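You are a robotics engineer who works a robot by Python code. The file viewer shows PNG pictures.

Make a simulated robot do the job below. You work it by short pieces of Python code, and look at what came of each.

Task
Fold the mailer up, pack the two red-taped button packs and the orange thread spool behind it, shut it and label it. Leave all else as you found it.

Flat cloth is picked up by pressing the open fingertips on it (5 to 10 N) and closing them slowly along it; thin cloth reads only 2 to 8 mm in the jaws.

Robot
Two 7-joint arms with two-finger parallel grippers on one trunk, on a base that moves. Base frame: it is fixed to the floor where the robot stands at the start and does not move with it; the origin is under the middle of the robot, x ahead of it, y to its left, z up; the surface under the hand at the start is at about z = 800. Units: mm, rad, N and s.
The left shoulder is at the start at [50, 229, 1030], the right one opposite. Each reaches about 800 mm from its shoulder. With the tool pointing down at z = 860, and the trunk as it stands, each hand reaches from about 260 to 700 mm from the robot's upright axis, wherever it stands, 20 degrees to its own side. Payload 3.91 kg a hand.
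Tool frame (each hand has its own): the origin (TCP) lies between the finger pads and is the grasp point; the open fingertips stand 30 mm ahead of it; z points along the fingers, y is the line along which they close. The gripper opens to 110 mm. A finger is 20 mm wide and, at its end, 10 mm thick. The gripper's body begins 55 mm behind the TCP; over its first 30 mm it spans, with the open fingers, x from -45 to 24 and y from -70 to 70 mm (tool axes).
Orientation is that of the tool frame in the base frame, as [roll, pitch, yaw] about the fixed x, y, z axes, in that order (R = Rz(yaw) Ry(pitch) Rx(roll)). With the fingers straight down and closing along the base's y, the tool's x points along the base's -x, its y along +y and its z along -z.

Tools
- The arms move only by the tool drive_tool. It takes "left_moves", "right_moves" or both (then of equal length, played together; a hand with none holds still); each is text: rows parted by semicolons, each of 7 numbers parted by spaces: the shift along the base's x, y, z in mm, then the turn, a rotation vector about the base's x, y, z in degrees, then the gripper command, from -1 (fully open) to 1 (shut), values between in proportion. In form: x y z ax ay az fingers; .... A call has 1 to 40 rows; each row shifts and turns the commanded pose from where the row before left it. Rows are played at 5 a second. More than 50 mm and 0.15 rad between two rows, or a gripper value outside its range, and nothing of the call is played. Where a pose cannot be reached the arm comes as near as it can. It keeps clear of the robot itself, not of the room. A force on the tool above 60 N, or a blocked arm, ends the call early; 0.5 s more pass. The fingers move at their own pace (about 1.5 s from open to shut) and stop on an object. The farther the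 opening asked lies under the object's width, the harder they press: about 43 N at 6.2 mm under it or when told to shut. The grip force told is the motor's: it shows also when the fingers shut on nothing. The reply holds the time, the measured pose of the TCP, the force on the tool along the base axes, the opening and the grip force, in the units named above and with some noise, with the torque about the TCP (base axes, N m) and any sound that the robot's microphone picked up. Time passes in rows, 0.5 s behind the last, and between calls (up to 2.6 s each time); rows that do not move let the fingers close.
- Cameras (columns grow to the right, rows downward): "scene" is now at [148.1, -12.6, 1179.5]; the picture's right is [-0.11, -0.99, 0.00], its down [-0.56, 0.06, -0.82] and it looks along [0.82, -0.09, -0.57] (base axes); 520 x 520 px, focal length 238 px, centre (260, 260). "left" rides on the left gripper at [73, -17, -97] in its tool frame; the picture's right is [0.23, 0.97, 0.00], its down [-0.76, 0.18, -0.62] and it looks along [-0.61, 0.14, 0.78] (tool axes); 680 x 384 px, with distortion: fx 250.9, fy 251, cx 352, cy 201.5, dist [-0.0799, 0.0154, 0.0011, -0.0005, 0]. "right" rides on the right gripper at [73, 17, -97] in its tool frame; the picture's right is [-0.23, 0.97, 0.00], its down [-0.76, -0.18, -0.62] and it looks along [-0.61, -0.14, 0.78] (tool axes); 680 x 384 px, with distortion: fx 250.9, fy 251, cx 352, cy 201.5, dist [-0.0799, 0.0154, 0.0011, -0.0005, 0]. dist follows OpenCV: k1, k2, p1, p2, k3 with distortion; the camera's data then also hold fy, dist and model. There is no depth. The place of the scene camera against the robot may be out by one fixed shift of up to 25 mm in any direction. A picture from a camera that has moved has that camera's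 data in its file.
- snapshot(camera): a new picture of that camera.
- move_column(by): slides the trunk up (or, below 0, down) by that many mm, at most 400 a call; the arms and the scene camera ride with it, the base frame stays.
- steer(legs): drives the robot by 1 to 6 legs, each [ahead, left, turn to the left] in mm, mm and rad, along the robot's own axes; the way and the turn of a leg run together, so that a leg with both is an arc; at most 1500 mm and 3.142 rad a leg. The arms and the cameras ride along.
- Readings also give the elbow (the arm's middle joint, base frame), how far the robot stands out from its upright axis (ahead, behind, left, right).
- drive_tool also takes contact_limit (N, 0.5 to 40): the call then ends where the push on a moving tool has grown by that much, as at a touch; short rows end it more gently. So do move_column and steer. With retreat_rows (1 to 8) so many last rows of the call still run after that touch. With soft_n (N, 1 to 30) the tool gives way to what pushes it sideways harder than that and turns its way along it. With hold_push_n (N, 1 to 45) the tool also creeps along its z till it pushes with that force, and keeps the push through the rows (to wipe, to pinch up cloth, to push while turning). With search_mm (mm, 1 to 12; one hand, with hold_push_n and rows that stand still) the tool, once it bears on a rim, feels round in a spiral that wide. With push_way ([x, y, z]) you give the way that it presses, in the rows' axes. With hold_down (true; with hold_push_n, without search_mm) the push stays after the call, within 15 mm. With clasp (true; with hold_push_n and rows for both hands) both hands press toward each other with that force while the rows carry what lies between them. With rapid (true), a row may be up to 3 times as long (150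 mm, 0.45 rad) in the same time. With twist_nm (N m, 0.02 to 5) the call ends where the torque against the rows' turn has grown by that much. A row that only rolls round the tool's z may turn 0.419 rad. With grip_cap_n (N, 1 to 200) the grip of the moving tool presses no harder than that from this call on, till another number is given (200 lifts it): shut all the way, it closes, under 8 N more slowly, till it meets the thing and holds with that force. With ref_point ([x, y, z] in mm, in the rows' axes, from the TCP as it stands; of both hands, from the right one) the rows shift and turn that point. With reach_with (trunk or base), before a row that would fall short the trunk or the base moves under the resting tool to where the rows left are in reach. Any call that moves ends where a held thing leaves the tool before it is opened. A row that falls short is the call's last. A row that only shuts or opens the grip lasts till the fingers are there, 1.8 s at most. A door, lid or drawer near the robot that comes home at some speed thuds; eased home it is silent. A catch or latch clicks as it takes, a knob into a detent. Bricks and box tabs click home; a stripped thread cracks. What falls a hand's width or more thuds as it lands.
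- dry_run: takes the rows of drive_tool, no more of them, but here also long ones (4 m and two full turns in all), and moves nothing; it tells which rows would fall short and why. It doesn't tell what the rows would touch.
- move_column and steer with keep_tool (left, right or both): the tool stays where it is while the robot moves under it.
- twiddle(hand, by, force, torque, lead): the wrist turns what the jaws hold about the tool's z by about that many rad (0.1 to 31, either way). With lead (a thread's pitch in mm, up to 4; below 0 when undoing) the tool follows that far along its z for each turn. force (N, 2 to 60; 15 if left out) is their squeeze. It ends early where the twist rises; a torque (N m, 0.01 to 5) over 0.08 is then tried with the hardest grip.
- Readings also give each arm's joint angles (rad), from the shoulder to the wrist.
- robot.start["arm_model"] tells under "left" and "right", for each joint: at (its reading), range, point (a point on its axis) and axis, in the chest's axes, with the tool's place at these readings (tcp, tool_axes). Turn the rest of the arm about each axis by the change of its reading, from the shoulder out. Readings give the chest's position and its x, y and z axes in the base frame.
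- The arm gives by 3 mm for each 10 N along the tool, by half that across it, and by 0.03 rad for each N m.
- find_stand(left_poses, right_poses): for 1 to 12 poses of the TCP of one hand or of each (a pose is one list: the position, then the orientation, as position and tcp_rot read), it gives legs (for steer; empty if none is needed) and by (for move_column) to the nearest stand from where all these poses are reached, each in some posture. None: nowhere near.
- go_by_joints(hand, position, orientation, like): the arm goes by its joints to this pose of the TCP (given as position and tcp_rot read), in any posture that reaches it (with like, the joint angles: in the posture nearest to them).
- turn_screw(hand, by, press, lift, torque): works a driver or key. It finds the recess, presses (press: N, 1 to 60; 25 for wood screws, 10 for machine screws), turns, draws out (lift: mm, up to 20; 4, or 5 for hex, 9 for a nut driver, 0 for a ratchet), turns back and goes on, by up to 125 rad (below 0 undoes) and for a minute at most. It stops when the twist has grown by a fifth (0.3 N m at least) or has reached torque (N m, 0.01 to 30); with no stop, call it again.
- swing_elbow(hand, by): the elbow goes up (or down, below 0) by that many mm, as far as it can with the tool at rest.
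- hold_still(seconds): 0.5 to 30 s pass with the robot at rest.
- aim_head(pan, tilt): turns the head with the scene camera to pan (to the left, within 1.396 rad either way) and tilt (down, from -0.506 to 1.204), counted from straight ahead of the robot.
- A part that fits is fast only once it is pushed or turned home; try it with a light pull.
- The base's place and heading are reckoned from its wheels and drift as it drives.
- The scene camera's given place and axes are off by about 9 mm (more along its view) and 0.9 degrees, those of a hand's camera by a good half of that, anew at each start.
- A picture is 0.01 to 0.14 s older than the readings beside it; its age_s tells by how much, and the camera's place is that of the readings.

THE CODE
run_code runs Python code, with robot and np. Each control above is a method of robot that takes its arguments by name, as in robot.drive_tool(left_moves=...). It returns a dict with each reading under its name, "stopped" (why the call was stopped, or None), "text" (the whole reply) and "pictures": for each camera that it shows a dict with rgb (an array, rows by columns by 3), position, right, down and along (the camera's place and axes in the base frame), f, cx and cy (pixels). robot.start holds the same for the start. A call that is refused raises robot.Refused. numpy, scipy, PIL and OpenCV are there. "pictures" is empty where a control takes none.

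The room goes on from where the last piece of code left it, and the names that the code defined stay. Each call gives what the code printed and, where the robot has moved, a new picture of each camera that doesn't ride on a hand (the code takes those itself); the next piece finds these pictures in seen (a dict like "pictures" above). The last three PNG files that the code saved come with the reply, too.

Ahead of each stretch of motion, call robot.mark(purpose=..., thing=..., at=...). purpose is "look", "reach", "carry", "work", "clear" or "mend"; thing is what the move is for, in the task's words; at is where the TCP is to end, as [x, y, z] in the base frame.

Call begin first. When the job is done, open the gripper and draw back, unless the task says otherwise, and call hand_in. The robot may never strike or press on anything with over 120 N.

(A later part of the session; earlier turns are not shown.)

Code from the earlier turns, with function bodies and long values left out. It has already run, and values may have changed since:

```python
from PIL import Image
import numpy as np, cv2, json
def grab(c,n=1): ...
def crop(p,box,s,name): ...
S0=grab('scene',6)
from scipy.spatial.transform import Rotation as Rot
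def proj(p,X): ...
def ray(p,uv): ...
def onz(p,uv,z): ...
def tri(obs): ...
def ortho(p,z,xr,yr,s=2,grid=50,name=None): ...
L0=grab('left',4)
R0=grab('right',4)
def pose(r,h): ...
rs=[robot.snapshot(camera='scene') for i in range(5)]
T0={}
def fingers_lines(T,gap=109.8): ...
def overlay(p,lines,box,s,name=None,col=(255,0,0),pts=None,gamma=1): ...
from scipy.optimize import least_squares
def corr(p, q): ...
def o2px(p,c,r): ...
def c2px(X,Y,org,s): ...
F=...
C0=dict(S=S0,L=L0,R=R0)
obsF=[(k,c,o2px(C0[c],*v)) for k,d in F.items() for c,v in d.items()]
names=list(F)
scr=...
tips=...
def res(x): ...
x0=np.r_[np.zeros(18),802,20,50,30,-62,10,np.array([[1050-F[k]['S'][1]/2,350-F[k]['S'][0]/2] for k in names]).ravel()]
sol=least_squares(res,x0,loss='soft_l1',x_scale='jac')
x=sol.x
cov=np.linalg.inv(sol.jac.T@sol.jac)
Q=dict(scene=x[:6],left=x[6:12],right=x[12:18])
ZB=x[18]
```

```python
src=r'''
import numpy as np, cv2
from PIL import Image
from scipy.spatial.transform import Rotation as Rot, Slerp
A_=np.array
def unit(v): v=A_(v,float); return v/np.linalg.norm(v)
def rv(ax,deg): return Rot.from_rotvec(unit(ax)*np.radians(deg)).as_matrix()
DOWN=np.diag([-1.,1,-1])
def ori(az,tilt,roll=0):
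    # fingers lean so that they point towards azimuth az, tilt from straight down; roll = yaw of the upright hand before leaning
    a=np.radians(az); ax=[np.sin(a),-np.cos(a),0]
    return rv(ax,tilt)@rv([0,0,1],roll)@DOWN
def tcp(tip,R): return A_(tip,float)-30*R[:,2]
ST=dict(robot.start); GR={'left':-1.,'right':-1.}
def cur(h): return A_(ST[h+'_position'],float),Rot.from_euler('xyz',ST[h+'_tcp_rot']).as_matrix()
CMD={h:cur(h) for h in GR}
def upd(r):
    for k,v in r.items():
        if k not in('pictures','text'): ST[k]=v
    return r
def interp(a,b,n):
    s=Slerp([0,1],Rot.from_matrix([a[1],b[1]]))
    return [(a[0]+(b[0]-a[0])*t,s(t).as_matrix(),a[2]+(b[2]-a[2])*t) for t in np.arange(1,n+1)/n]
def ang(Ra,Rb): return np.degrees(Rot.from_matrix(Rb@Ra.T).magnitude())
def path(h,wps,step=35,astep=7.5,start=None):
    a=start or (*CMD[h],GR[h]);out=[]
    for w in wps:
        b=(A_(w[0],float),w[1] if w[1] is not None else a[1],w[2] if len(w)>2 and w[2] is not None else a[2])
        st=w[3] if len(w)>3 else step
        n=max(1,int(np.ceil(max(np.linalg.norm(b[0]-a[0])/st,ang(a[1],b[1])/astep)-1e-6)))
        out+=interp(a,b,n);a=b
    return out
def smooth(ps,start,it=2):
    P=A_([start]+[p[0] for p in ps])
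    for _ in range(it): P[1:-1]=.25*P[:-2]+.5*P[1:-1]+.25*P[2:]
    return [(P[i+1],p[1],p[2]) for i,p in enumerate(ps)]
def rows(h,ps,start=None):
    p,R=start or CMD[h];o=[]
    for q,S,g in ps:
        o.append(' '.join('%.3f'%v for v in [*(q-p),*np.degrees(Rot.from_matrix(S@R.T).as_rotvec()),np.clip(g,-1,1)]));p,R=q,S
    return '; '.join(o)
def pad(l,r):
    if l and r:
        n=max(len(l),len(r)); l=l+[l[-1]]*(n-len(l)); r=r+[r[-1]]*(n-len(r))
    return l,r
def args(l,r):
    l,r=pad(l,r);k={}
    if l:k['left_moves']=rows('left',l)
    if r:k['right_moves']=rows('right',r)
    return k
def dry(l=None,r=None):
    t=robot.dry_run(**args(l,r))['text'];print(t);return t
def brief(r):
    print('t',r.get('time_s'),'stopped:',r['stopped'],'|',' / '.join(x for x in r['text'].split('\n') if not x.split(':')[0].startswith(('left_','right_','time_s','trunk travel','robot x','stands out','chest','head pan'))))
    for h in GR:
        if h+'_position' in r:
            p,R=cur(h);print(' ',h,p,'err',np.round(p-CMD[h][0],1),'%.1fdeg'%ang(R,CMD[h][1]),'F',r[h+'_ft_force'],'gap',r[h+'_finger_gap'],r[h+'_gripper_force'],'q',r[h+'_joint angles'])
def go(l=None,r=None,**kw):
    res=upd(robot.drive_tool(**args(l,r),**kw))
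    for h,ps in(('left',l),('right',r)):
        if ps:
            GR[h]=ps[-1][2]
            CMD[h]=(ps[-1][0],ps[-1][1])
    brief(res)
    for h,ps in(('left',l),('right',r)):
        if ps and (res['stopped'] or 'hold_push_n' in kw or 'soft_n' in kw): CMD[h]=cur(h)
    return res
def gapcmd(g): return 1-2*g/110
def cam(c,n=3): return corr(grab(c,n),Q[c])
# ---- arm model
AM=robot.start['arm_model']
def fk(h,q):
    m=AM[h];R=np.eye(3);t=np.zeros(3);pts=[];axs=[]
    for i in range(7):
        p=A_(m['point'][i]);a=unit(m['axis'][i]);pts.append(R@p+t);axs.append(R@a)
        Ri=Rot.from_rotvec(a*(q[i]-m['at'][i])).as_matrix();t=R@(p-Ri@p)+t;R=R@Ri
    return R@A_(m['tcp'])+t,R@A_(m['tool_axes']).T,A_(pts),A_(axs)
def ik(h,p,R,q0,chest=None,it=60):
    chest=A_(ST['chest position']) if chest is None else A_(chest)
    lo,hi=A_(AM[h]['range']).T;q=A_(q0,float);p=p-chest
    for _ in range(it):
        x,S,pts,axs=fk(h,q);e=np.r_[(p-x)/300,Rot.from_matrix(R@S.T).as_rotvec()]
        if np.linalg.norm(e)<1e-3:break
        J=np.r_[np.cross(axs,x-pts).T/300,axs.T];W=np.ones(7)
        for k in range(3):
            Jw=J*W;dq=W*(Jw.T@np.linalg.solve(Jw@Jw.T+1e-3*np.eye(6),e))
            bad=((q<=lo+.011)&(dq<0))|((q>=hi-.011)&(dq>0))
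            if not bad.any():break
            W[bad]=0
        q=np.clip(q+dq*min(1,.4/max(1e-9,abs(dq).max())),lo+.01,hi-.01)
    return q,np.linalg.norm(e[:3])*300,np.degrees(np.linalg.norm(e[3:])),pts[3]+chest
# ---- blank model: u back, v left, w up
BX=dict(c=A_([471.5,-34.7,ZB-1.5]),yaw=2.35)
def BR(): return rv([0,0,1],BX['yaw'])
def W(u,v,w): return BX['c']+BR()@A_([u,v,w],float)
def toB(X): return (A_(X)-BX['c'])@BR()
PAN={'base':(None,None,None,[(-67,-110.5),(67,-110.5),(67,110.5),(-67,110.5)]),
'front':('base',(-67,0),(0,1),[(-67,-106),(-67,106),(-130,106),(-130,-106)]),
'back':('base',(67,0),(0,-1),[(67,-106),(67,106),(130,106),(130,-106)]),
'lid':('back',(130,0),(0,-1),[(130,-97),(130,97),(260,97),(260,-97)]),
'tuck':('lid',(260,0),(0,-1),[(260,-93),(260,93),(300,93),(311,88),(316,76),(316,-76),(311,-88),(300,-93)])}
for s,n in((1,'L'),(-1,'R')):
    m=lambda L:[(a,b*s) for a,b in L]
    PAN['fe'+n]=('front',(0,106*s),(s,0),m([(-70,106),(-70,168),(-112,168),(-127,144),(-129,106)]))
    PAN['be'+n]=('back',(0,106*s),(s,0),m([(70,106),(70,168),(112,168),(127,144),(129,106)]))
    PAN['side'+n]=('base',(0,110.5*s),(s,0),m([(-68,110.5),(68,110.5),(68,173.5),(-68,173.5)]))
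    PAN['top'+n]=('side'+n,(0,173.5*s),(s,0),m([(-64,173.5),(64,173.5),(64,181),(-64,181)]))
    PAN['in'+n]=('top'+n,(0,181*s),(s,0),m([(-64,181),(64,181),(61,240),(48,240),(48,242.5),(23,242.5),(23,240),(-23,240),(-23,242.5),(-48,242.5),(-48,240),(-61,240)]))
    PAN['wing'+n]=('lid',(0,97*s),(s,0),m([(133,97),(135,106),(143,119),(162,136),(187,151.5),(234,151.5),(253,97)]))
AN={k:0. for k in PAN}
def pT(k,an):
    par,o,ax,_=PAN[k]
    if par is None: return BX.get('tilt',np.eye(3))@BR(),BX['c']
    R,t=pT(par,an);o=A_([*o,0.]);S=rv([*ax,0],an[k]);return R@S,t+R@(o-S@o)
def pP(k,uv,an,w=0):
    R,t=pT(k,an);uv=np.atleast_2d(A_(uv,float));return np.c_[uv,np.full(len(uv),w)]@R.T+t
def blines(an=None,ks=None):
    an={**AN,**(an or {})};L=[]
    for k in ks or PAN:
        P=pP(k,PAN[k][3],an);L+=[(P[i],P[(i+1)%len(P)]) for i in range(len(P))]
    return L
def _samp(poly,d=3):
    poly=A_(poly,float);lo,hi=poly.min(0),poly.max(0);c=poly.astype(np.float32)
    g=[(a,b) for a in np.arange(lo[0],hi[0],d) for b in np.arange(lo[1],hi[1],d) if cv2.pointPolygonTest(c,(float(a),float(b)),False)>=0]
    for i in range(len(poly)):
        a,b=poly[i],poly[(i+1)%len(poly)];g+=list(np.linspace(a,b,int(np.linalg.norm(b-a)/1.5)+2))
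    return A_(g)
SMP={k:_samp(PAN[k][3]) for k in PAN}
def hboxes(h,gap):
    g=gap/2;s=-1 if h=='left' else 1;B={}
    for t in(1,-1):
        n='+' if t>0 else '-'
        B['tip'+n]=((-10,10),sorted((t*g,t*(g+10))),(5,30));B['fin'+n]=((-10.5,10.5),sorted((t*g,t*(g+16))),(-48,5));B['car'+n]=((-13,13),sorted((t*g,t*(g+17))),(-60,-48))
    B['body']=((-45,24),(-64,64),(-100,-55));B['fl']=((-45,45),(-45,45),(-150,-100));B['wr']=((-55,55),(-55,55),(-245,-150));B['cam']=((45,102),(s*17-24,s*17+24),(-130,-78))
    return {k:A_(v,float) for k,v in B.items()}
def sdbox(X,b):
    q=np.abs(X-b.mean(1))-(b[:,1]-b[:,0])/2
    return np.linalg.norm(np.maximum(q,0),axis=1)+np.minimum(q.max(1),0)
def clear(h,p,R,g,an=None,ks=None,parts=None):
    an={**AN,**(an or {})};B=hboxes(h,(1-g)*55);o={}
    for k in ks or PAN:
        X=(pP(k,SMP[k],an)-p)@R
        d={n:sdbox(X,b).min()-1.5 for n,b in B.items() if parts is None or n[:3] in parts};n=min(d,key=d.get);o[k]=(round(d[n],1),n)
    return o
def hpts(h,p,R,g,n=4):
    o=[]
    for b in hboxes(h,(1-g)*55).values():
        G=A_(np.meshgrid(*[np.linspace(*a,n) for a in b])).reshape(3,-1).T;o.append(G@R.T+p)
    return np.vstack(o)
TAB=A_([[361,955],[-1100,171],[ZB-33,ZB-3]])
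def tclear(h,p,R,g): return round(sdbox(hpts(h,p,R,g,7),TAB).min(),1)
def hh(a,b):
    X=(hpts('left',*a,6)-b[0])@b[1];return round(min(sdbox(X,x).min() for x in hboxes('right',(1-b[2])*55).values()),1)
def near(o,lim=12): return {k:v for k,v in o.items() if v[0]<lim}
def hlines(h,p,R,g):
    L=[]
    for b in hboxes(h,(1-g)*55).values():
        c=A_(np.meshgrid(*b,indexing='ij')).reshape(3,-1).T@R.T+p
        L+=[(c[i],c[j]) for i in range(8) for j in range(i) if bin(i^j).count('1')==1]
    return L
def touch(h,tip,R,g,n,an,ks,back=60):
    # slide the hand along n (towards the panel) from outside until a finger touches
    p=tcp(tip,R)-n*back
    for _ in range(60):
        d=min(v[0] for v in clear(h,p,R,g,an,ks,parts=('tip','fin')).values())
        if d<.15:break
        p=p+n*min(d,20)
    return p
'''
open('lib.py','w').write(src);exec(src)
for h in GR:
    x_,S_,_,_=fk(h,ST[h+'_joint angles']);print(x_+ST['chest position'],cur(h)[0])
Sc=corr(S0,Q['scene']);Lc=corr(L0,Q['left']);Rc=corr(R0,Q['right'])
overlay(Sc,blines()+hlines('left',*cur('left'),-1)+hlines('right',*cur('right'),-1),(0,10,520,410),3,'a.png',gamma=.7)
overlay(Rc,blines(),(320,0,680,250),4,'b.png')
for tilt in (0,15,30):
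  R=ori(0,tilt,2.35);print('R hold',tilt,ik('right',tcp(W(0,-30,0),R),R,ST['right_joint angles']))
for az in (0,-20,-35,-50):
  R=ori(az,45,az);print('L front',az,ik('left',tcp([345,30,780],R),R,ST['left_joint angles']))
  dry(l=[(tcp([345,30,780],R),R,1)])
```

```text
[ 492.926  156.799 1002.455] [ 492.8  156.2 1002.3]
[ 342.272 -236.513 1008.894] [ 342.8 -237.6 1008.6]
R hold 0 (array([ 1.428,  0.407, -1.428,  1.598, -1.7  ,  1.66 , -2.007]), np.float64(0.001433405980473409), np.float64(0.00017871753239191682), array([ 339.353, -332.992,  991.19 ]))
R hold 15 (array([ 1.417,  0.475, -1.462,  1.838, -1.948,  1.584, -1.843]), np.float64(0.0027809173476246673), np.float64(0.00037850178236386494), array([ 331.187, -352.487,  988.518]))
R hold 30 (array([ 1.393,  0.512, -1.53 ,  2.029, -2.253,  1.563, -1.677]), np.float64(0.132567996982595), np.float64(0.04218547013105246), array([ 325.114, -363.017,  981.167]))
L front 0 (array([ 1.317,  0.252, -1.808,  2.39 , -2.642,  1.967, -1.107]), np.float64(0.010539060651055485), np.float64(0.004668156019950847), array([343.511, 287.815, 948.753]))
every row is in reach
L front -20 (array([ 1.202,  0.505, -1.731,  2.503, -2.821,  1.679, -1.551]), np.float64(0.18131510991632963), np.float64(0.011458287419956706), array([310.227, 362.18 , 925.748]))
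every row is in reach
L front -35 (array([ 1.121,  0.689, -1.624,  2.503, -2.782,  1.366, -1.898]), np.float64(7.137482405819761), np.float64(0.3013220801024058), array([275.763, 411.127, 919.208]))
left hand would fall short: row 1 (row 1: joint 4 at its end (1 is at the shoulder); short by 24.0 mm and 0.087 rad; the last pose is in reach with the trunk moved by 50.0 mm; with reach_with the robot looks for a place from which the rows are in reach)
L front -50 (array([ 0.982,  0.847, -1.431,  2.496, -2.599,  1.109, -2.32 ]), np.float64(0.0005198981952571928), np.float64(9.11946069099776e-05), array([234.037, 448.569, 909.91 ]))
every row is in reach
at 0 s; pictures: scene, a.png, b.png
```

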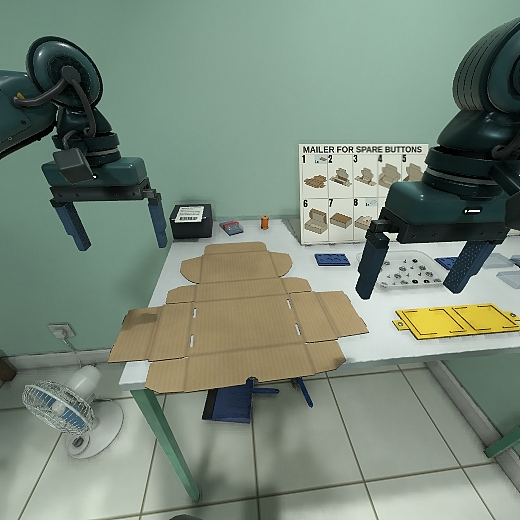

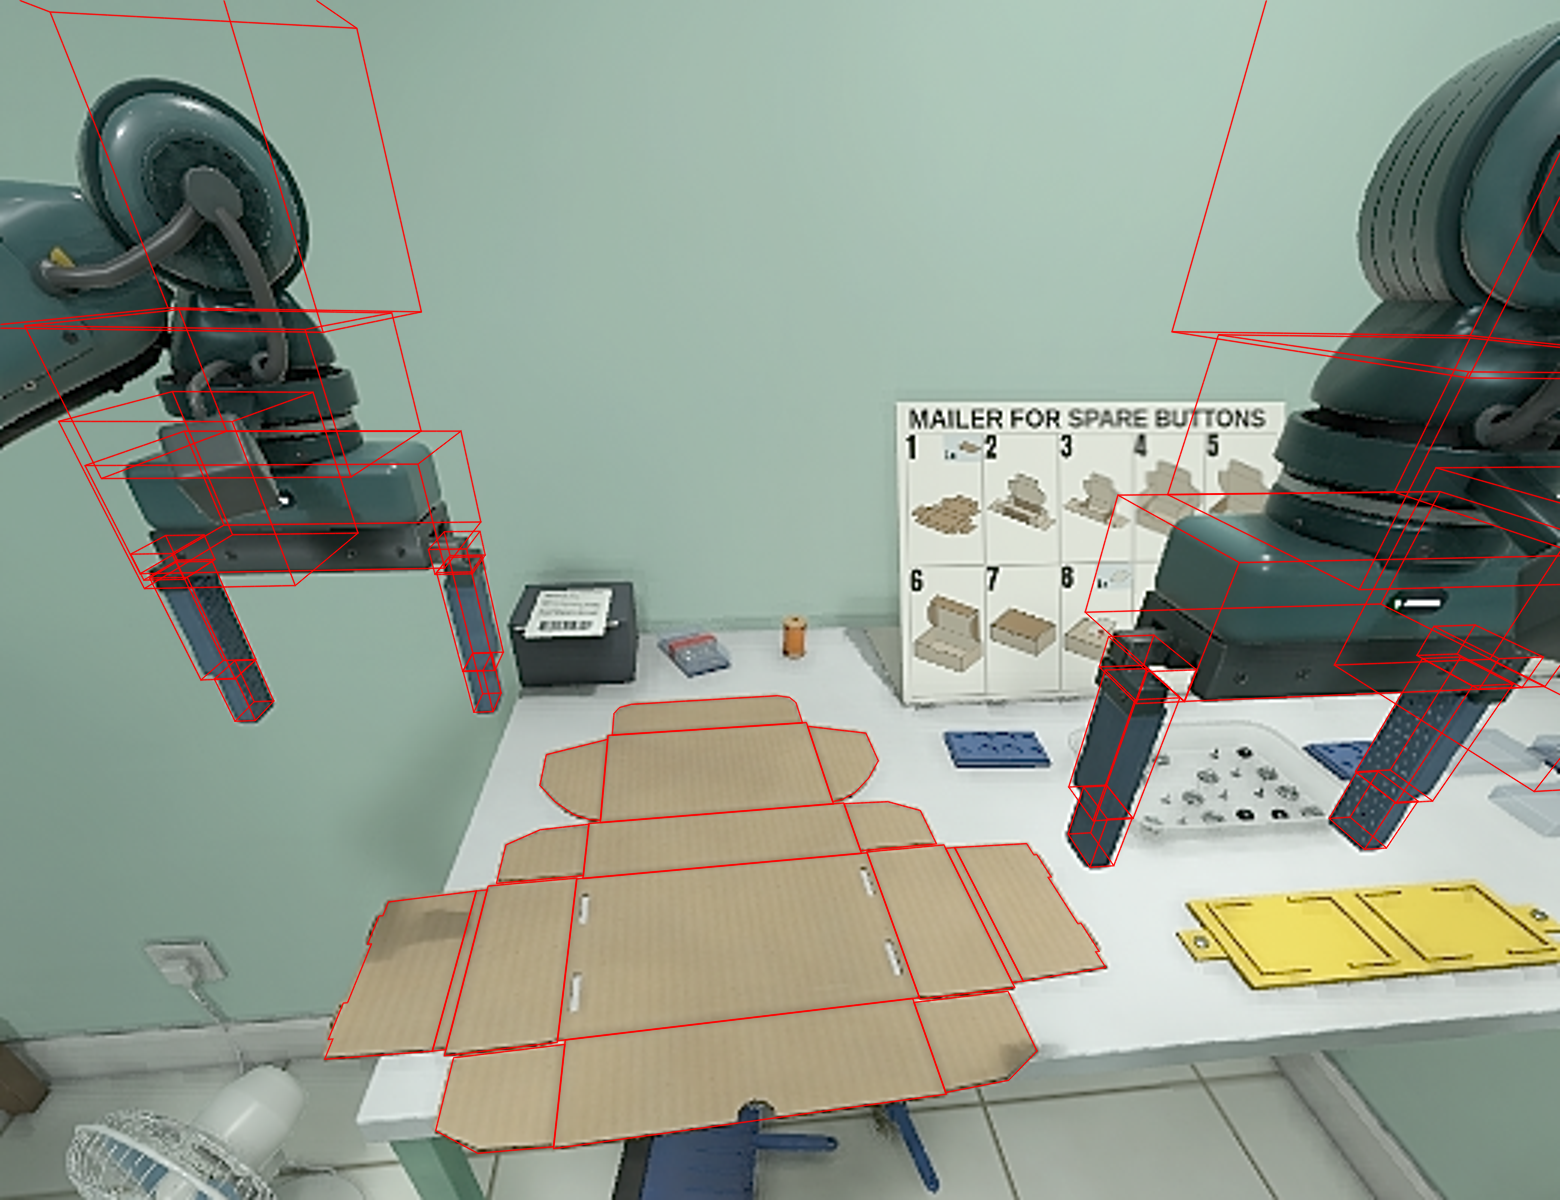

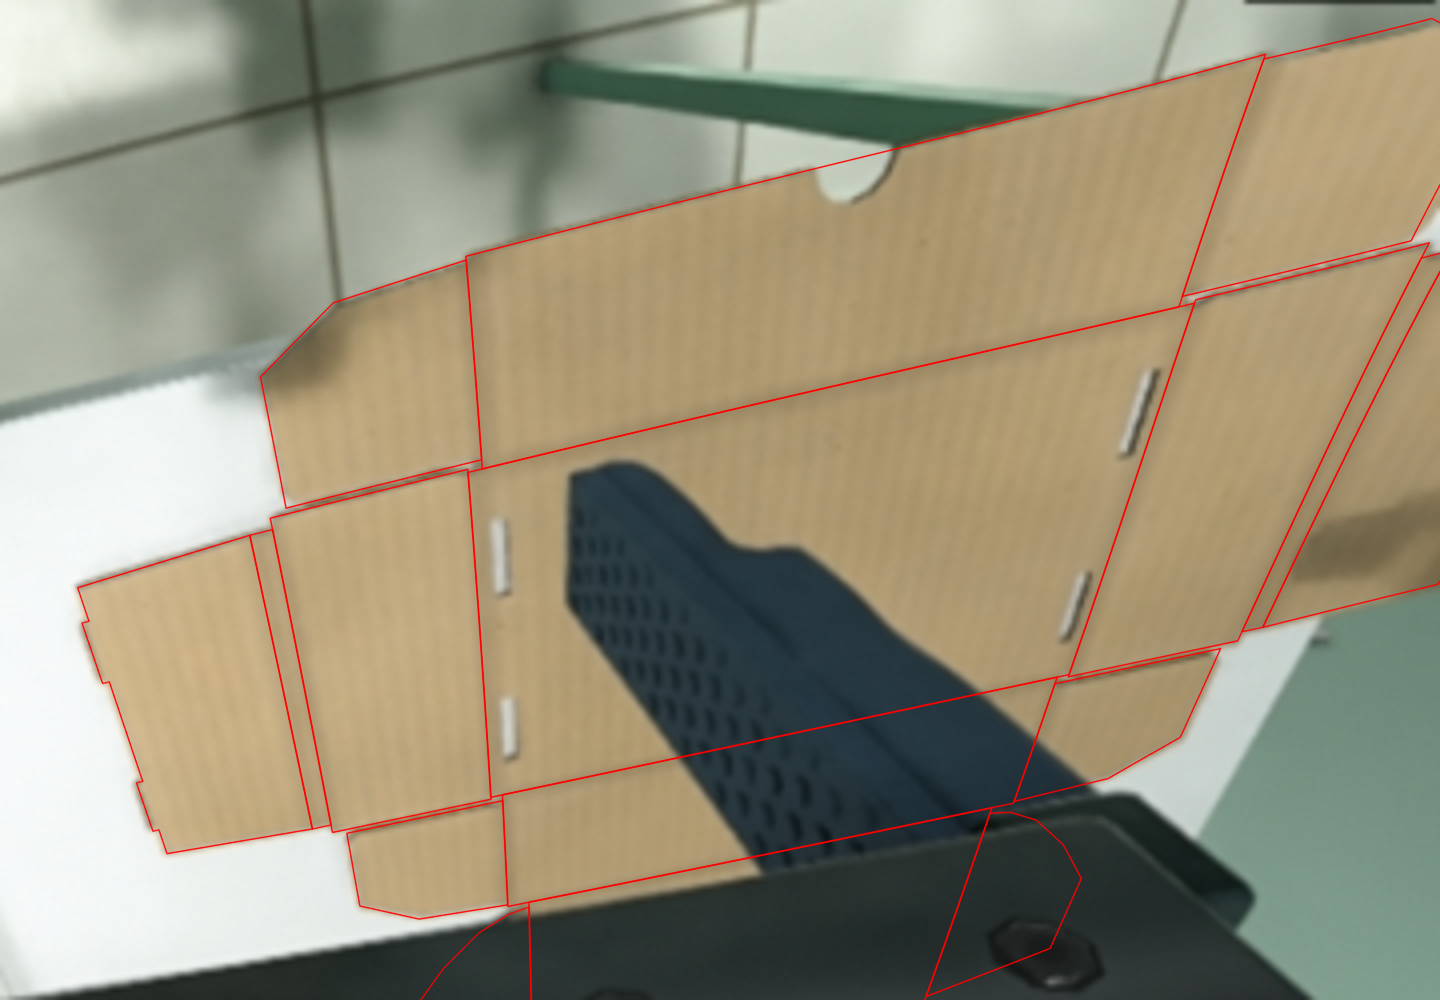

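```python
def oriB(az,tilt,roll=0): return BR()@ori(az,tilt,roll)
def pN(k,an): return pT(k,{**AN,**an})[0][:,2]
def ikpath(h,ps,q0=None,chest=None,every=1):
    q=A_(q0 if q0 is not None else ST[h+'_joint angles']);o=[]
    for p in ps:
        q,e,a,el=ik(h,p[0],p[1],q,chest);o.append((q,e,a,el))
    return o
Rh=(tcp(W(10,-40,1.5),oriB(0,0)),oriB(0,0),-1)
RL=oriB(-18,45,-10)
def frontpose(th,v=80,R=RL):
    an={'front':th}
    r=np.interp(th,[0,45,140],[50,46,46])
    tip=pP('front',[(-67-r,v)],{**AN,**an})[0]
    return touch('left',tip,R,1,pN('front',an),an,['front','feL']),R,1
FP={}
for th in [0,10,20,30,45,60,75,90,105,120,135]:
    p=FP[th]=frontpose(th)
    q,e,a,el=ik('left',p[0],p[1],ST['left_joint angles'])
    print(th,p[0],toB(p[0]+30*p[1][:,2]),near(clear('left',*p,{'front':th})),'tab',tclear('left',*p),'hh',hh(p,Rh),q,round(e,1))
```

```text
0 [330.891  46.158 783.44 ] [-117.    80.   -33.1] {'front': (np.float64(0.1), 'fin+'), 'feL': (np.float64(2.5), 'fin+')} tab 0.8 hh 84.1 [ 1.239  0.499 -1.828  2.468 -2.852  1.676 -1.297] 0.0
10 [327.858  46.033 798.576] [-120.036   80.     -17.963] {'front': (np.float64(0.1), 'fin+'), 'feL': (np.float64(3.6), 'fin+')} tab 3.9 hh 79.7 [ 1.194  0.502 -1.735  2.499 -2.829  1.732 -1.358] 0.0
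20 [327.987  46.039 812.172] [-119.907   80.      -4.368] {'front': (np.float64(0.0), 'fin+'), 'feL': (np.float64(4.3), 'fin+')} tab 4.9 hh 75.6 [ 1.263  0.482 -1.732  2.503 -2.755  1.738 -1.325] 3.6
30 [330.75   46.152 824.358] [-117.142   80.       7.818] {'front': (np.float64(0.1), 'fin+'), 'feL': (np.float64(4.8), 'fin+')} tab 11.6 hh 71.5 [ 1.316  0.475 -1.715  2.503 -2.688  1.734 -1.312] 5.7
45 [339.377  46.506 840.086] [-108.507   80.      23.547] {'front': (np.float64(-0.0), 'tip+'), 'feL': (np.float64(6.1), 'fin+')} tab 18.3 hh 63.7 [ 1.351  0.491 -1.659  2.503 -2.618  1.725 -1.339] 4.4
60 [347.312  46.832 850.277] [-100.566   80.      33.737] {'front': (np.float64(0.0), 'tip+'), 'feL': (np.float64(9.4), 'fin+')} tab 27.3 hh 57.0 [ 1.351  0.511 -1.605  2.503 -2.584  1.723 -1.378] 1.6
75 [357.951  47.268 858.022] [-89.917  80.     41.482] {'front': (np.float64(0.1), 'tip+')} tab 35.0 hh 48.5 [ 1.351  0.53  -1.56   2.488 -2.556  1.707 -1.421] 0.1
90 [370.458  47.782 862.54 ] [-77.4  80.   46. ] {'front': (np.float64(0.1), 'tip+')} tab 39.5 hh 39.8 [ 1.358  0.547 -1.535  2.457 -2.534  1.675 -1.458] 0.1
105 [384.252  48.348 863.25 ] [-63.594  80.     46.71 ] {'front': (np.float64(-0.0), 'tip+')} tab 40.2 hh 33.3 [ 1.355  0.562 -1.518  2.418 -2.527  1.637 -1.499] 0.1
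120 [398.638  48.938 859.377] [-49.196  80.     42.837] {'front': (np.float64(-0.0), 'tip+')} tab 36.4 hh 31.6 [ 1.34   0.576 -1.509  2.375 -2.536  1.595 -1.539] 0.0
135 [410.664  49.431 851.754] [-37.16   80.     35.214] {'front': (np.float64(0.1), 'tip+')} tab 28.7 hh 31.6 [ 1.318  0.585 -1.509  2.335 -2.557  1.556 -1.571] 0.0
at 0 s; pictures: none, as the robot has not moved
```

```python
BX0=dict(BX)
def margin(h,q):
    lo,hi=A_(AM[h]['range']).T;return np.minimum(q-lo,hi-q).min()
def backpose(th,R,r=58,v=92):
    an={'back':th}
    tip=pP('back',[(67+r,v)],{**AN,**an})[0]
    return touch('left',tip,R,1,pN('back',an),an,['back','beL','lid','wingL'],back=45),R,1
for name,(dx,dy,yaw) in {'a':(0,115,2.35),'b':(20,70,28)}.items():
  BX.update(c=BX0['c']+[dx,dy,0],yaw=yaw)
  for az,tilt,roll in [(-90,80,-90),(-100,75,-100),(-100,60,-100),(-100,60,-10),(-100,75,-10),(-85,60,-85)]:
    R=oriB(az,tilt,roll);print(name,az,tilt,roll)
    q=ST['left_joint angles']
    for th in [0,30,60,90,120]:
        p=backpose(th,R);s=''
        for dz in (0,80):
            q,e,a,el=ik('left',p[0],p[1],q,[0,0,1030+dz]);s+=' | e%.0f a%.0f m%.2f'%(e,a,margin('left',q))
        print('   ',th,np.round(toB(p[0]+30*p[1][:,2])),{k:(float(v[0]),v[1]) for k,v in near(clear('left',*p,{'back':th}),6).items()},'tab',tclear('left',*p),s)
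BX.update(BX0)
```

```text
'fin-')} tab 31.6  | e29 a3 m0.01 | e9 a1 m0.01
    90 [84. 92. 58.] {'beL': (-0.0, 'fin-'), 'inL': (-19.5, 'cam'), 'wingL': (0.1, 'fin-')} tab 50.0  | e53 a6 m0.01 | e34 a4 m0.01
    120 [54. 92. 59.] {'back': (3.3, 'tip-'), 'beL': (0.1, 'fin-'), 'inL': (-20.7, 'cam')} tab 51.3  | e75 a8 m0.01 | e54 a6 m0.01
a -100 75 -100
    0 [125.  92. -29.] {'beL': (0.1, 'fin-')} tab 2.5  | e23 a0 m0.01 | e54 a1 m0.01
    30 [130.  92.   8.] {'beL': (0.1, 'fin-'), 'wingL': (-0.8, 'body')} tab 7.4  | e10 a0 m0.04 | e37 a1 m0.01
    60 [111.  92.  42.] {'back': (2.1, 'tip-'), 'lid': (2.1, 'tip-'), 'beL': (0.0, 'fin-'), 'wingL': (2.8, 'tip-')} tab 34.1  | e0 a0 m0.02 | e9 a0 m0.01
    90 [80. 92. 58.] {'back': (1.9, 'tip-'), 'lid': (1.8, 'tip-'), 'beL': (0.6, 'fin-'), 'inL': (-0.9, 'cam'), 'wingL': (0.1, 'fin-')} tab 50.2  | e36 a4 m0.01 | e19 a2 m0.01
    120 [50. 92. 57.] {'back': (0.1, 'tip-'), 'lid': (3.4, 'tip-'), 'beL': (1.1, 'fin-'), 'inL': (-12.3, 'cam'), 'wingL': (5.2, 'tip-')} tab 49.3  | e57 a6 m0.01 | e32 a8 m0.01
a -100 60 -100
    0 [125.  92. -45.] {'beL': (-2.7, 'fin-'), 'sideL': (5.0, 'body'), 'wingL': (-1.1, 'body')} tab 4.6  | e0 a0 m0.05 | e25 a1 m0.07
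    30 [133.  92.   2.] {'back': (5.9, 'fin-'), 'beL': (0.0, 'fin-'), 'wingL': (-12.9, 'body')} tab 6.7  | e0 a0 m0.05 | e15 a0 m0.05
    60 [117.  92.  38.] {'beL': (5.7, 'fin-'), 'wingL': (-9.1, 'body')} tab 32.2  | e0 a0 m0.01 | e0 a0 m0.04
    90 [81. 92. 58.] {'back': (2.4, 'tip-'), 'lid': (2.1, 'tip-'), 'beL': (1.8, 'fin-'), 'wingL': (-4.9, 'body')} tab 51.5  | e7 a2 m0.01 | e0 a0 m0.01
    120 [49. 92. 57.] {'back': (0.1, 'tip-'), 'lid': (2.8, 'tip-'), 'beL': (2.5, 'tip-'), 'wingL': (4.6, 'tip-')} tab 50.1  | e16 a4 m0.01 | e7 a2 m0.01
a -100 60 -10
    0 [125.  92. -45.] {'beL': (-4.3, 'fin-'), 'inL': (1.4, 'cam'), 'wingL': (3.9, 'body')} tab 4.6  | e62 a17 m0.01 | e102 a26 m0.01
    30 [134.  92.   1.] {'back': (4.7, 'fin-'), 'beL': (4.6, 'fin-'), 'wingL': (-7.6, 'body')} tab 5.8  | e44 a12 m0.01 | e82 a21 m0.01
    60 [118.  92.  37.] {'wingL': (-16.7, 'body')} tab 31.8  | e19 a5 m0.01 | e57 a15 m0.01
    90 [79. 92. 58.] {'back': (0.4, 'tip-'), 'lid': (0.0, 'tip-'), 'beL': (2.9, 'tip+'), 'wingL': (-4.8, 'body')} tab 51.5  | e0 a0 m0.10 | e20 a6 m0.01
    120 [49. 92. 57.] {'back': (0.1, 'tip+'), 'lid': (2.8, 'tip+'), 'beL': (2.5, 'tip+'), 'wingL': (4.6, 'tip+')} tab 50.1  | e0 a0 m0.08 | e0 a0 m0.01
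a -100 75 -10
    0 [125.  92. -33.] {'beL': (0.1, 'fin-'), 'inL': (-11.2, 'cam')} tab 2.5  | e64 a16 m0.01 | e105 a26 m0.01
    30 [129.  92.   9.] {'back': (5.8, 'tip-'), 'beL': (0.1, 'fin-'), 'wingL': (2.0, 'body')} tab 7.7  | e48 a12 m0.01 | e85 a21 m0.01
    60 [112.  92.  41.] {'back': (3.2, 'tip-'), 'lid': (3.2, 'tip-'), 'beL': (4.7, 'tip-'), 'wingL': (0.0, 'fin-')} tab 33.6  | e29 a8 m0.01 | e68 a19 m0.01
    90 [79. 92. 58.] {'back': (0.1, 'tip-'), 'lid': (0.0, 'tip-'), 'beL': (2.5, 'tip+'), 'wingL': (0.9, 'tip-')} tab 50.2  | e0 a0 m0.02 | e41 a12 m0.01
    120 [50. 92. 57.] {'back': (0.1, 'tip+'), 'lid': (3.4, 'tip+'), 'beL': (2.2, 'tip+'), 'wingL': (5.2, 'tip+')} tab 49.3  | e0 a0 m0.01 | e28 a8 m0.01
a -85 60 -85
    0 [125.  92. -45.] {'beL': (-8.7, 'body'), 'sideL': (-13.7, 'body'), 'topL': (-12.5, 'body'), 'inL': (-12.8, 'body')} tab 4.6  | e0 a0 m0.05 | e0 a0 m0.09
    30 [140.  92. -10.] {'beL': (-1.3, 'fin-'), 'wingL': (-4.3, 'body')} tab 0.7  | e0 a0 m0.04 | e0 a0 m0.08
    60 [122.  92.  35.] {'back': (4.5, 'fin-'), 'beL': (2.7, 'fin-'), 'inL': (5.4, 'cam'), 'wingL': (-6.4, 'body')} tab 29.9  | e0 a0 m0.01 | e0 a0 m0.05
    90 [89. 92. 58.] {'beL': (1.8, 'fin-'), 'wingL': (-8.5, 'body')} tab 51.6  | e4 a1 m0.01 | e0 a0 m0.03
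    120 [50. 92. 57.] {'back': (-0.0, 'tip-'), 'lid': (3.0, 'tip-'), 'beL': (1.6, 'tip-'), 'wingL': (-10.3, 'body')} tab 50.8  | e14 a3 m0.01 | e0 a0 m0.01
b -90 80 -90
    0 [125.  92. -25.] {'beL': (-2.7, 'car-'), 'sideL': (-1.2, 'body'), 'topL': (-4.5, 'body'), 'inL': (-4.5, 'body')} tab -2.0  | e0 a0 m0.10 | e0 a0 m0.15
    30 [131.  92.   5.] {'beL': (0.0, 'fin-'), 'sideL': (4.1, 'body'), 'topL': (1.7, 'body'), 'inL': (1.7, 'body')} tab 3.5  | e0 a0 m0.08 | e0 a0 m0.13
    60 [115.  92.  39.] {'back': (5.9, 'tip-'), 'beL': (0.0, 'fin-')} tab 30.7  | e0 a0 m0.05 | e0 a0 m0.12
    90 [85. 92. 58.] {'beL': (0.0, 'fin-'), 'inL': (-19.4, 'cam'), 'wingL': (0.1, 'fin-')} tab 49.7  | e0 a0 m0.05 | e0 a0 m0.13
    120 [54. 92. 59.] {'back': (3.3, 'tip-'), 'beL': (0.1, 'fin-'), 'inL': (-20.7, 'cam')} tab 51.0  | e0 a0 m0.08 | e0 a0 m0.16
b -100 75 -100
    0 [125.  92. -29.] {'beL': (0.1, 'fin-')} tab -1.3  | e0 a0 m0.10 | e0 a0 m0.16
    30 [130.  92.   8.] {'beL': (0.1, 'fin-'), 'wingL': (-0.8, 'body')} tab 5.6  | e0 a0 m0.07 | e0 a0 m0.14
    60 [111.  92.  42.] {'back': (2.1, 'tip-'), 'lid': (2.1, 'tip-'), 'beL': (0.0, 'fin-'), 'wingL': (2.8, 'tip-')} tab 33.4  | e0 a0 m0.04 | e0 a0 m0.12
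    90 [81. 92. 58.] {'back': (1.9, 'tip-'), 'lid': (1.8, 'tip-'), 'beL': (0.6, 'fin-'), 'inL': (-0.9, 'cam'), 'wingL': (0.1, 'fin-')} tab 49.8  | e0 a0 m0.02 | e0 a0 m0.11
    120 [50. 92. 57.] {'back': (0.1, 'tip-'), 'lid': (3.4, 'tip-'), 'beL': (1.1, 'fin-'), 'inL': (-12.3, 'cam'), 'wingL': (5.2, 'tip-')} tab 49.1  | e0 a0 m0.03 | e0 a0 m0.13
b -100 60 -100
    0 [125.  92. -45.] {'beL': (-2.7, 'fin-'), 'sideL': (5.0, 'body'), 'wingL': (-1.1, 'body')} tab 2.8  | e0 a0 m0.05 | e0 a0 m0.11
    30 [133.  92.   2.] {'back': (5.9, 'fin-'), 'beL': (0.0, 'fin-'), 'wingL': (-12.9, 'body')} tab 6.1  | e0 a0 m0.02 | e0 a0 m0.07
    60 [117.  92.  38.] {'beL': (5.7, 'fin-'), 'wingL': (-9.1, 'body')} tab 30.9  | e0 a0 m0.01 | e0 a0 m0.06
    90 [81. 92. 58.] {'back': (2.4, 'tip-'), 'lid': (2.1, 'tip-'), 'beL': (1.8, 'fin-'), 'wingL': (-4.9, 'body')} tab 50.8  | e7 a2 m0.01 | e0 a0 m0.03
    120 [49. 92. 57.] {'back': (0.1, 'tip-'), 'lid': (2.8, 'tip-'), 'beL': (2.5, 'tip-'), 'wingL': (4.6, 'tip-')} tab 49.7  | e9 a2 m0.01 | e0 a0 m0.02
b -100 60 -10
    0 [125.  92. -45.] {'beL': (-4.3, 'fin-'), 'inL': (1.4, 'cam'), 'wingL': (3.9, 'body')} tab 2.8  | e0 a0 m0.20 | e0 a0 m0.01
    30 [134.  92.   1.] {'back': (4.7, 'fin-'), 'beL': (4.6, 'fin-'), 'wingL': (-7.6, 'body')} tab 5.6  | e0 a0 m0.32 | e0 a0 m0.12
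    60 [118.  92.  37.] {'wingL': (-16.7, 'body')} tab 30.4  | e0 a0 m0.43 | e0 a0 m0.25
    90 [79. 92. 58.] {'back': (0.4, 'tip-'), 'lid': (0.0, 'tip-'), 'beL': (2.9, 'tip+'), 'wingL': (-4.8, 'body')} tab 50.8  | e0 a0 m0.57 | e0 a0 m0.38
    120 [49. 92. 57.] {'back': (0.1, 'tip+'), 'lid': (2.8, 'tip+'), 'beL': (2.5, 'tip+'), 'wingL': (4.6, 'tip+')} tab 49.7  | e0 a0 m0.64 | e0 a0 m0.45
b -100 75 -10
    0 [125.  92. -33.] {'beL': (0.1, 'fin-'), 'inL': (-11.2, 'cam')} tab -1.3  | e0 a0 m0.01 | e54 a12 m0.01
    30 [129.  92.   9.] {'back': (5.8, 'tip-'), 'beL': (0.1, 'fin-'), 'wingL': (2.0, 'body')} tab 5.4  | e0 a0 m0.20 | e3 a1 m0.01
    60 [112.  92.  41.] {'back': (3.2, 'tip-'), 'lid': (3.2, 'tip-'), 'beL': (4.7, 'tip-'), 'wingL': (0.0, 'fin-')} tab 32.9  | e0 a0 m0.34 | e0 a0 m0.11
    90 [79. 92. 58.] {'back': (0.1, 'tip-'), 'lid': (0.0, 'tip-'), 'beL': (2.5, 'tip+'), 'wingL': (0.9, 'tip-')} tab 49.8  | e0 a0 m0.45 | e0 a0 m0.22
    120 [50. 92. 57.] {'back': (0.1, 'tip+'), 'lid': (3.4, 'tip+'), 'beL': (2.2, 'tip+'), 'wingL': (5.2, 'tip+')} tab 49.1  | e0 a0 m0.50 | e0 a0 m0.26
b -85 60 -85
    0 [125.  92. -45.] {'beL': (-8.7, 'body'), 'sideL': (-13.7, 'body'), 'topL': (-12.5, 'body'), 'inL': (-12.8, 'body')} tab 0.9  | e0 a0 m0.06 | e0 a0 m0.21
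    30 [140.  92. -10.] {'beL': (-1.3, 'fin-'), 'wingL': (-4.3, 'body')} tab 1.5  | e0 a0 m0.01 | e0 a0 m0.17
    60 [122.  92.  35.] {'back': (4.5, 'fin-'), 'beL': (2.7, 'fin-'), 'inL': (5.4, 'cam'), 'wingL': (-6.4, 'body')} tab 28.3  | e0 a0 m0.02 | e0 a0 m0.17
    90 [89. 92. 58.] {'beL': (1.8, 'fin-'), 'wingL': (-8.5, 'body')} tab 50.8  | e0 a0 m0.01 | e0 a0 m0.02
    120 [50. 92. 57.] {'back': (-0.0, 'tip-'), 'lid': (3.0, 'tip-'), 'beL': (1.6, 'tip-'), 'wingL': (-10.3, 'body')} tab 50.3  | e0 a0 m0.01 | e0 a0 m0.01
at 0 s; pictures: none, as the robot has not moved
```

```python
def fmt(o,lim=6): return {k:(float(v[0]),v[1]) for k,v in near(o,lim).items()}
BX.update(c=BX0['c']+[0,88,0],yaw=28)
TH=[0,30,60,90,120]
for sch in [dict(az=[-102,-104,-106,-104,-92],tilt=[92,88,80,70,65],roll=[75,65,45,20,0]),dict(az=[-106,-106,-106,-104,-92],tilt=[91,88,80,72,68],roll=[40,35,25,10,0])]:
  for dz in (0,60):
    q=ST['left_joint angles'];print(sch,dz)
    for i,th in enumerate(TH):
        R=oriB(sch['az'][i],sch['tilt'][i],sch['roll'][i]);p=backpose(th,R,r=52,v=90)
        q,e,a,el=ik('left',p[0],p[1],q,[0,0,1030+dz])
        print('   ',th,np.round(toB(p[0]+30*p[1][:,2])),fmt(clear('left',*p,{'back':th})),'tab',tclear('left',*p),'e%.0f a%.0f'%(e,a),q,np.round(el))
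for dz in (0,60):
  for tilt in (0,25):
    R=oriB(0,tilt);print(ik('right',tcp(W(10,-40,0),R),R,ST['right_joint angles'],[0,0,1030+dz]))
  for tip,R in [((0,240,-20),oriB(-90,45)),((0,120,105),oriB(-90,25)),((0,125,75),oriB(-90,0)),((-80,150,30),oriB(-60,40))]:
    print(tip,ik('left',tcp(W(*tip),R),R,ST['left_joint angles'],[0,0,1030+dz]))
BX.update(BX0)
```

```text
{'az': [-102, -104, -106, -104, -92], 'tilt': [92, 88, 80, 70, 65], 'roll': [75, 65, 45, 20, 0]} 0
    0 [119.  90. -12.] {'back': (-0.0, 'tip-'), 'lid': (0.2, 'tip-'), 'beL': (0.6, 'fin-'), 'wingL': (-0.0, 'fin-')} tab 14.7 e0 a0 [ 0.554  0.784 -0.695  1.221 -0.489  1.12  -1.851] [183. 439. 844.]
    30 [119.  90.  14.] {'back': (0.1, 'tip+'), 'lid': (5.0, 'tip-'), 'beL': (0.0, 'fin+')} tab 16.5 e0 a0 [ 0.611  0.835 -0.705  1.294 -0.56   1.107 -1.867] [187. 450. 860.]
    60 [105.  90.  38.] {'back': (0.1, 'tip+'), 'beL': (0.1, 'fin+')} tab 28.9 e0 a0 [ 0.664  0.911 -0.711  1.441 -0.706  1.07  -1.982] [185. 466. 882.]
    90 [81. 90. 52.] {'back': (0.0, 'tip+'), 'beL': (2.0, 'fin+')} tab 40.8 e0 a0 [ 0.682  1.009 -0.709  1.672 -0.92   0.97  -2.171] [173. 484. 903.]
    120 [53. 90. 52.] {'back': (0.1, 'tip+'), 'beL': (2.3, 'tip+')} tab 44.2 e0 a0 [ 0.604  1.15  -0.717  1.986 -1.224  0.675 -2.31 ] [141. 507. 924.]
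{'az': [-102, -104, -106, -104, -92], 'tilt': [92, 88, 80, 70, 65], 'roll': [75, 65, 45, 20, 0]} 60
    0 [119.  90. -12.] {'back': (-0.0, 'tip-'), 'lid': (0.2, 'tip-'), 'beL': (0.6, 'fin-'), 'wingL': (-0.0, 'fin-')} tab 14.7 e0 a0 [ 0.554  0.679 -0.73   1.    -0.491  1.222 -1.992] [194. 413. 885.]
    30 [119.  90.  14.] {'back': (0.1, 'tip+'), 'lid': (5.0, 'tip-'), 'beL': (0.0, 'fin+')} tab 16.5 e0 a0 [ 0.587  0.745 -0.738  1.117 -0.555  1.178 -2.013] [194. 429. 901.]
    60 [105.  90.  38.] {'back': (0.1, 'tip+'), 'beL': (0.1, 'fin+')} tab 28.9 e0 a0 [ 0.611  0.842 -0.744  1.313 -0.692  1.097 -2.136] [186. 451. 921.]
    90 [81. 90. 52.] {'back': (0.0, 'tip+'), 'beL': (2.0, 'fin+')} tab 40.8 e0 a0 [ 0.602  0.959 -0.744  1.583 -0.901  0.947 -2.331] [169. 475. 942.]
    120 [53. 90. 52.] {'back': (0.1, 'tip+'), 'beL': (2.3, 'tip+')} tab 44.2 e0 a0 [ 0.5    1.098 -0.756  1.907 -1.194  0.611 -2.488] [136. 499. 962.]
{'az': [-106, -106, -106, -104, -92], 'tilt': [91, 88, 80, 72, 68], 'roll': [40, 35, 25, 10, 0]} 0
    0 [119.  90. -16.] {'back': (0.8, 'tip-'), 'lid': (4.7, 'tip-'), 'beL': (0.1, 'fin-'), 'wingL': (0.9, 'body')} tab 14.8 e0 a0 [ 0.603  0.744 -0.698  1.132 -0.545  1.228 -2.372] [197. 430. 844.]
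    30 [119.  90.  15.] {'back': (-0.0, 'tip-'), 'lid': (1.0, 'tip-'), 'beL': (2.2, 'tip-'), 'wingL': (1.1, 'fin-')} tab 17.7 e0 a0 [ 0.628  0.812 -0.694  1.256 -0.584  1.164 -2.346] [193. 445. 859.]
    60 [104.  90.  39.] {'back': (-0.0, 'tip+'), 'lid': (2.6, 'tip-'), 'beL': (1.6, 'tip+'), 'wingL': (4.0, 'tip-')} tab 29.5 e0 a0 [ 0.664  0.917 -0.715  1.451 -0.702  1.063 -2.331] [184. 467. 883.]
    90 [81. 90. 52.] {'back': (0.0, 'tip+'), 'lid': (5.3, 'tip-'), 'beL': (2.5, 'tip+')} tab 41.2 e0 a0 [ 0.677  1.016 -0.726  1.664 -0.862  0.951 -2.399] [171. 486. 903.]
    120 [53. 90. 52.] {'back': (0.1, 'tip+'), 'beL': (1.8, 'fin+')} tab 44.0 e0 a0 [ 0.594  1.168 -0.746  1.978 -1.117  0.614 -2.422] [137. 509. 927.]
{'az': [-106, -106, -106, -104, -92], 'tilt': [91, 88, 80, 72, 68], 'roll': [40, 35, 25, 10, 0]} 60
    0 [119.  90. -16.] {'back': (0.8, 'tip-'), 'lid': (4.7, 'tip-'), 'beL': (0.1, 'fin-'), 'wingL': (0.9, 'body')} tab 14.8 e0 a0 [ 0.608  0.636 -0.729  0.897 -0.556  1.331 -2.519] [209. 402. 887.]
    30 [119.  90.  15.] {'back': (-0.0, 'tip-'), 'lid': (1.0, 'tip-'), 'beL': (2.2, 'tip-'), 'wingL': (1.1, 'fin-')} tab 17.7 e0 a0 [ 0.604  0.722 -0.723  1.075 -0.587  1.236 -2.491] [200. 424. 900.]
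    60 [104.  90.  39.] {'back': (-0.0, 'tip+'), 'lid': (2.6, 'tip-'), 'beL': (1.6, 'tip+'), 'wingL': (4.0, 'tip-')} tab 29.5 e0 a0 [ 0.606  0.846 -0.741  1.325 -0.694  1.092 -2.481] [185. 452. 921.]
    90 [81. 90. 52.] {'back': (0.0, 'tip+'), 'lid': (5.3, 'tip-'), 'beL': (2.5, 'tip+')} tab 41.2 e0 a0 [ 0.593  0.959 -0.751  1.571 -0.848  0.94  -2.556] [168. 475. 941.]
    120 [53. 90. 52.] {'back': (0.1, 'tip+'), 'beL': (1.8, 'fin+')} tab 44.0 e0 a0 [ 0.482  1.103 -0.766  1.892 -1.075  0.572 -2.613] [133. 499. 962.]
(array([ 1.455,  0.108, -1.446,  1.269, -1.714,  1.643, -2.481]), np.float64(0.13882690318033752), np.float64(0.011607296739069082), array([ 358.536, -242.503,  996.522]))
(array([ 1.381,  0.335, -1.462,  1.743, -2.085,  1.376, -2.218]), np.float64(0.05917501817061972), np.float64(0.013510225918408954), array([ 344.327, -312.068,  975.51 ]))
(0, 240, -20) (array([ 0.794,  1.681, -1.216,  2.213, -1.097,  0.574, -2.525]), np.float64(0.14228273793648183), np.float64(0.02888074686533764), array([  43.8  ,  539.186, 1045.813]))
(0, 120, 105) (array([ 1.321,  1.013, -1.027,  2.136, -1.512,  1.484, -1.555]), np.float64(0.00043111384309219426), np.float64(3.530496753343469e-05), array([225.704, 482.908, 995.893]))
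(0, 125, 75) (array([ 1.464,  0.748, -1.242,  1.958, -1.547,  1.838, -1.453]), np.float64(0.06301461002989141), np.float64(0.011503642081228041), array([ 289.381,  426.061, 1010.837]))
(-80, 150, 30) (array([ 1.471,  1.203, -1.639,  2.503, -2.156,  1.015, -1.229]), np.float64(52.28963485395552), np.float64(5.079097048064501), array([ 179.34 ,  511.049, 1015.07 ]))
(array([ 1.359,  0.102, -1.499,  1.238, -1.786,  1.549, -2.499]), np.float64(0.26389601647176814), np.float64(0.026450742675102775), array([ 353.773, -240.513, 1026.067]))
(array([ 1.275,  0.33 , -1.521,  1.701, -2.199,  1.286, -2.214]), np.float64(0.0013584870681809245), np.float64(0.00016341448207835745), array([ 337.007, -310.598, 1003.592]))
(0, 240, -20) (array([ 0.688,  1.582, -1.284,  2.12 , -1.118,  0.457, -2.635]), np.float64(0.0167345954749476), np.float64(0.002657214814907758), array([  64.299,  539.205, 1081.501]))
(0, 120, 105) (array([ 1.191,  1.044, -1.095,  2.164, -1.642,  1.357, -1.587]), np.float64(0.0023682825651453), np.float64(0.00023592624533589962), array([ 212.355,  488.085, 1035.045]))
(0, 125, 75) (array([ 1.353,  0.768, -1.308,  1.979, -1.672,  1.733, -1.471]), np.float64(0.00037581719753335444), np.float64(4.1129197816496194e-05), array([ 282.019,  430.359, 1043.897]))
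(-80, 150, 30) (array([ 1.064,  1.203, -1.574,  2.503, -2.588,  0.961, -1.134]), np.float64(37.96214422961706), np.float64(2.576721493963462), array([ 163.54 ,  511.086, 1026.444]))
at 0 s; pictures: none, as the robot has not moved
```

```python
for n,px in dict(shelf_leg=(1012,350),shelf_leg2=(1175,110),green=(1040,45),fan=(880,200)).items(): print(n,onz(Lc,A_(px)/2,0))
print('base bump',onz(Sc,(187,515),150),onz(Sc,(187,515),300))
RL=oriB(-8,45,-8)
def frontpose(th,v=75,R=RL):
    an={'front':th}
    r=np.interp(th,[0,20,45,140],[55,50,46,46])
    tip=pP('front',[(-67-r,v)],{**AN,**an})[0]
    return touch('left',tip,R,1,pN('front',an),an,['front','feL']),R,1
q=ST['left_joint angles']
for th in [-8,0,10,20,30,45,60,75,90,105,120,135]:
    p=FP[th]=frontpose(th)
    q,e,a,el=ik('left',p[0],p[1],q,[0,0,1110])
    print(th,p[0],np.round(toB(p[0]+30*p[1][:,2])),fmt(clear('left',*p,{'front':th})),'tab',tclear('left',*p),'hh',hh(p,Rh),q,round(e,1))
```

```text
shelf_leg [ 911.042 1113.445    0.   ]
shelf_leg2 [ 307.14  1114.861    0.   ]
green [288.756 768.908   0.   ]
fan [637.626 591.672   0.   ]
base bump [310.143 155.407 150.   ] [285.237 129.185 300.   ]
-8 [330.596  37.535 775.81 ] [-117.   75.  -41.] {'front': (0.1, 'fin+')} tab 2.5 hh 86.2 [ 1.372  0.207 -2.238  2.227 -2.848  1.637 -0.907] 0.0
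0 [325.417  37.323 789.14 ] [-122.   75.  -27.] {'front': (0.1, 'fin+')} tab 6.5 hh 81.9 [ 1.389  0.207 -2.215  2.268 -2.822  1.67  -0.909] 0.0
10 [324.773  37.297 803.301] [-123.   75.  -13.] {'front': (0.0, 'tip+')} tab 7.1 hh 75.7 [ 1.414  0.213 -2.187  2.302 -2.789  1.689 -0.919] 0.0
20 [326.591  37.371 814.847] [-121.   75.   -2.] {'front': (0.1, 'tip+')} tab 8.7 hh 70.0 [ 1.438  0.222 -2.161  2.324 -2.759  1.694 -0.931] 0.0
30 [329.998  37.511 826.017] [-117.   75.    9.] {'front': (0.1, 'tip+')} tab 14.1 hh 64.5 [ 1.464  0.234 -2.134  2.34  -2.728  1.693 -0.946] 0.0
45 [339.04   37.882 840.228] [-108.   75.   24.] {'front': (0.0, 'tip+')} tab 19.4 hh 55.2 [ 1.503  0.257 -2.099  2.35  -2.685  1.674 -0.975] 0.0
60 [346.747  38.198 850.227] [-101.   75.   34.] {'front': (0.1, 'tip+')} tab 28.1 hh 47.8 [ 1.532  0.276 -2.073  2.352 -2.654  1.655 -0.999] 0.0
75 [357.473  38.638 858.022] [-90.  75.  41.] {'front': (0.1, 'tip+')} tab 35.9 hh 37.8 [ 1.559  0.298 -2.053  2.342 -2.627  1.623 -1.029] 0.0
90 [370.879  39.189 862.54 ] [-77.  75.  46.] {'front': (0.0, 'tip+')} tab 40.4 hh 25.9 [ 1.581  0.321 -2.041  2.318 -2.61   1.581 -1.063] 0.0
105 [385.125  39.773 862.888] [-62.  75.  46.] {'front': (0.1, 'tip+')} tab 40.8 hh 16.2 [ 1.593  0.339 -2.038  2.284 -2.603  1.535 -1.094] 0.0
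120 [399.025  40.344 858.877] [-48.  75.  42.] {'front': (0.1, 'tip+')} tab 36.8 hh 14.6 [ 1.595  0.352 -2.044  2.242 -2.608  1.488 -1.12 ] 0.0
135 [411.104  40.839 850.834] [-36.  75.  34.] {'front': (0.0, 'tip+')} tab 28.7 hh 14.6 [ 1.586  0.357 -2.057  2.199 -2.624  1.446 -1.138] 0.0
at 0 s; pictures: none, as the robot has not moved
```

```python
GH=gapcmd(90)
Rh=(tcp(W(10,-46,1.5),oriB(0,0)),oriB(0,0),GH)
robot.mark(purpose='reach',thing='mailer',at=Rh[0].tolist())
r=upd(robot.move_column(by=80,keep_tool='both'));brief(r)
for h in GR: CMD[h]=cur(h)
Lpre=(FP[-8][0]-75*RL[:,2],RL,1)
l=path('left',[Lpre],step=28,astep=5)
rr=path('right',[(Rh[0]+[-15,-25,70],Rh[1],GH),(Rh[0]+[0,0,16],Rh[1],GH,20)],step=28)
rr=smooth(rr,CMD['right'][0])
print(len(l),len(rr));l,rr=pad(l,rr);print([hh(a,b) for a,b in zip(l,rr)])
t=dry(l,rr)
```

```text
t 1.9 stopped: None | 
  left [ 493.5  156.6 1002. ] err [ 0.7  0.4 -0.3] 0.0deg F [0.2, -0.1, 0.2] gap 109.8 0.0 q [1.525, 0.588, -1.253, 1.587, -1.606, 1.864, -2.154]
  right [ 342.5 -235.2 1008. ] err [-0.3  2.4 -0.6] 0.0deg F [-0.3, 1.0, -0.4] gap 109.8 0.1 q [1.527, 1.079, -1.197, 2.227, -1.377, 1.848, -1.97]
11 12
[np.float64(240.3), np.float64(208.5), np.float64(180.8), np.float64(154.5), np.float64(128.8), np.float64(106.8), np.float64(99.5), np.float64(88.6), np.float64(87.2), np.float64(99.7), np.float64(120.5), np.float64(119.5)]
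left hand would fall short: row 11 (row 11: the arm would meet the robot's body; short by 18.0 mm and 0.052 rad; the last pose is in reach with the trunk moved by 100.0 mm; with reach_with the robot looks for a place from which the rows are in reach)
at 2 s; pictures: scene
```

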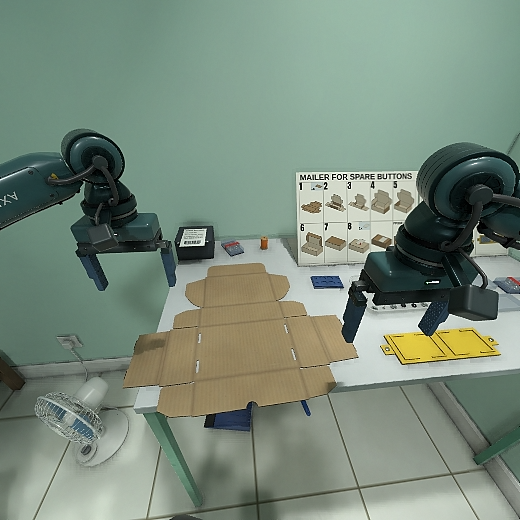

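```python
Lpre=(A_([312,50,850.]),oriB(-8,36,-8),1)
def frontpath():
    for th in [-6,0,10,20,30,45,60,75,90,105,120,135]: FP[th]=frontpose(th)
    return [(A_([306,42,815.]),oriB(-8,40,-8),1),(A_([308,39,797.]),oriB(-8,43,-8),1),FP[-6]]
app=frontpath()
l=path('left',[Lpre],step=22,astep=5)
l2=path('left',app+[FP[t] for t in (0,10,20,30,45,60,75,90,105,120)],start=Lpre,step=15)
for p in l[-2:]+l2[:8]: print(np.round(p[0]),fmt(clear('left',*p),15),tclear('left',*p))
t=dry(l+l2)
t=dry(l,rr)
```

```text
[327.  59. 863.] {} 45.5
[312.  50. 850.] {} 43.7
[310.  47. 838.] {} 35.9
[308.  45. 827.] {'front': (11.0, 'tip+')} 30.0
[306.  42. 815.] {'front': (3.7, 'tip+')} 27.6
[307.  40. 806.] {'front': (4.0, 'tip+')} 25.8
[308.  39. 797.] {'front': (8.7, 'tip+')} 24.4
[319.  38. 788.] {'front': (6.1, 'fin+'), 'feL': (13.6, 'fin+')} 13.6
[329.  37. 779.] {'front': (4.5, 'fin+'), 'feL': (12.8, 'fin+')} 2.8
[325.  37. 789.] {'front': (0.1, 'fin+'), 'feL': (12.3, 'fin+')} 6.5
every row is in reach
every row is in reach
at 2 s; pictures: scene
```

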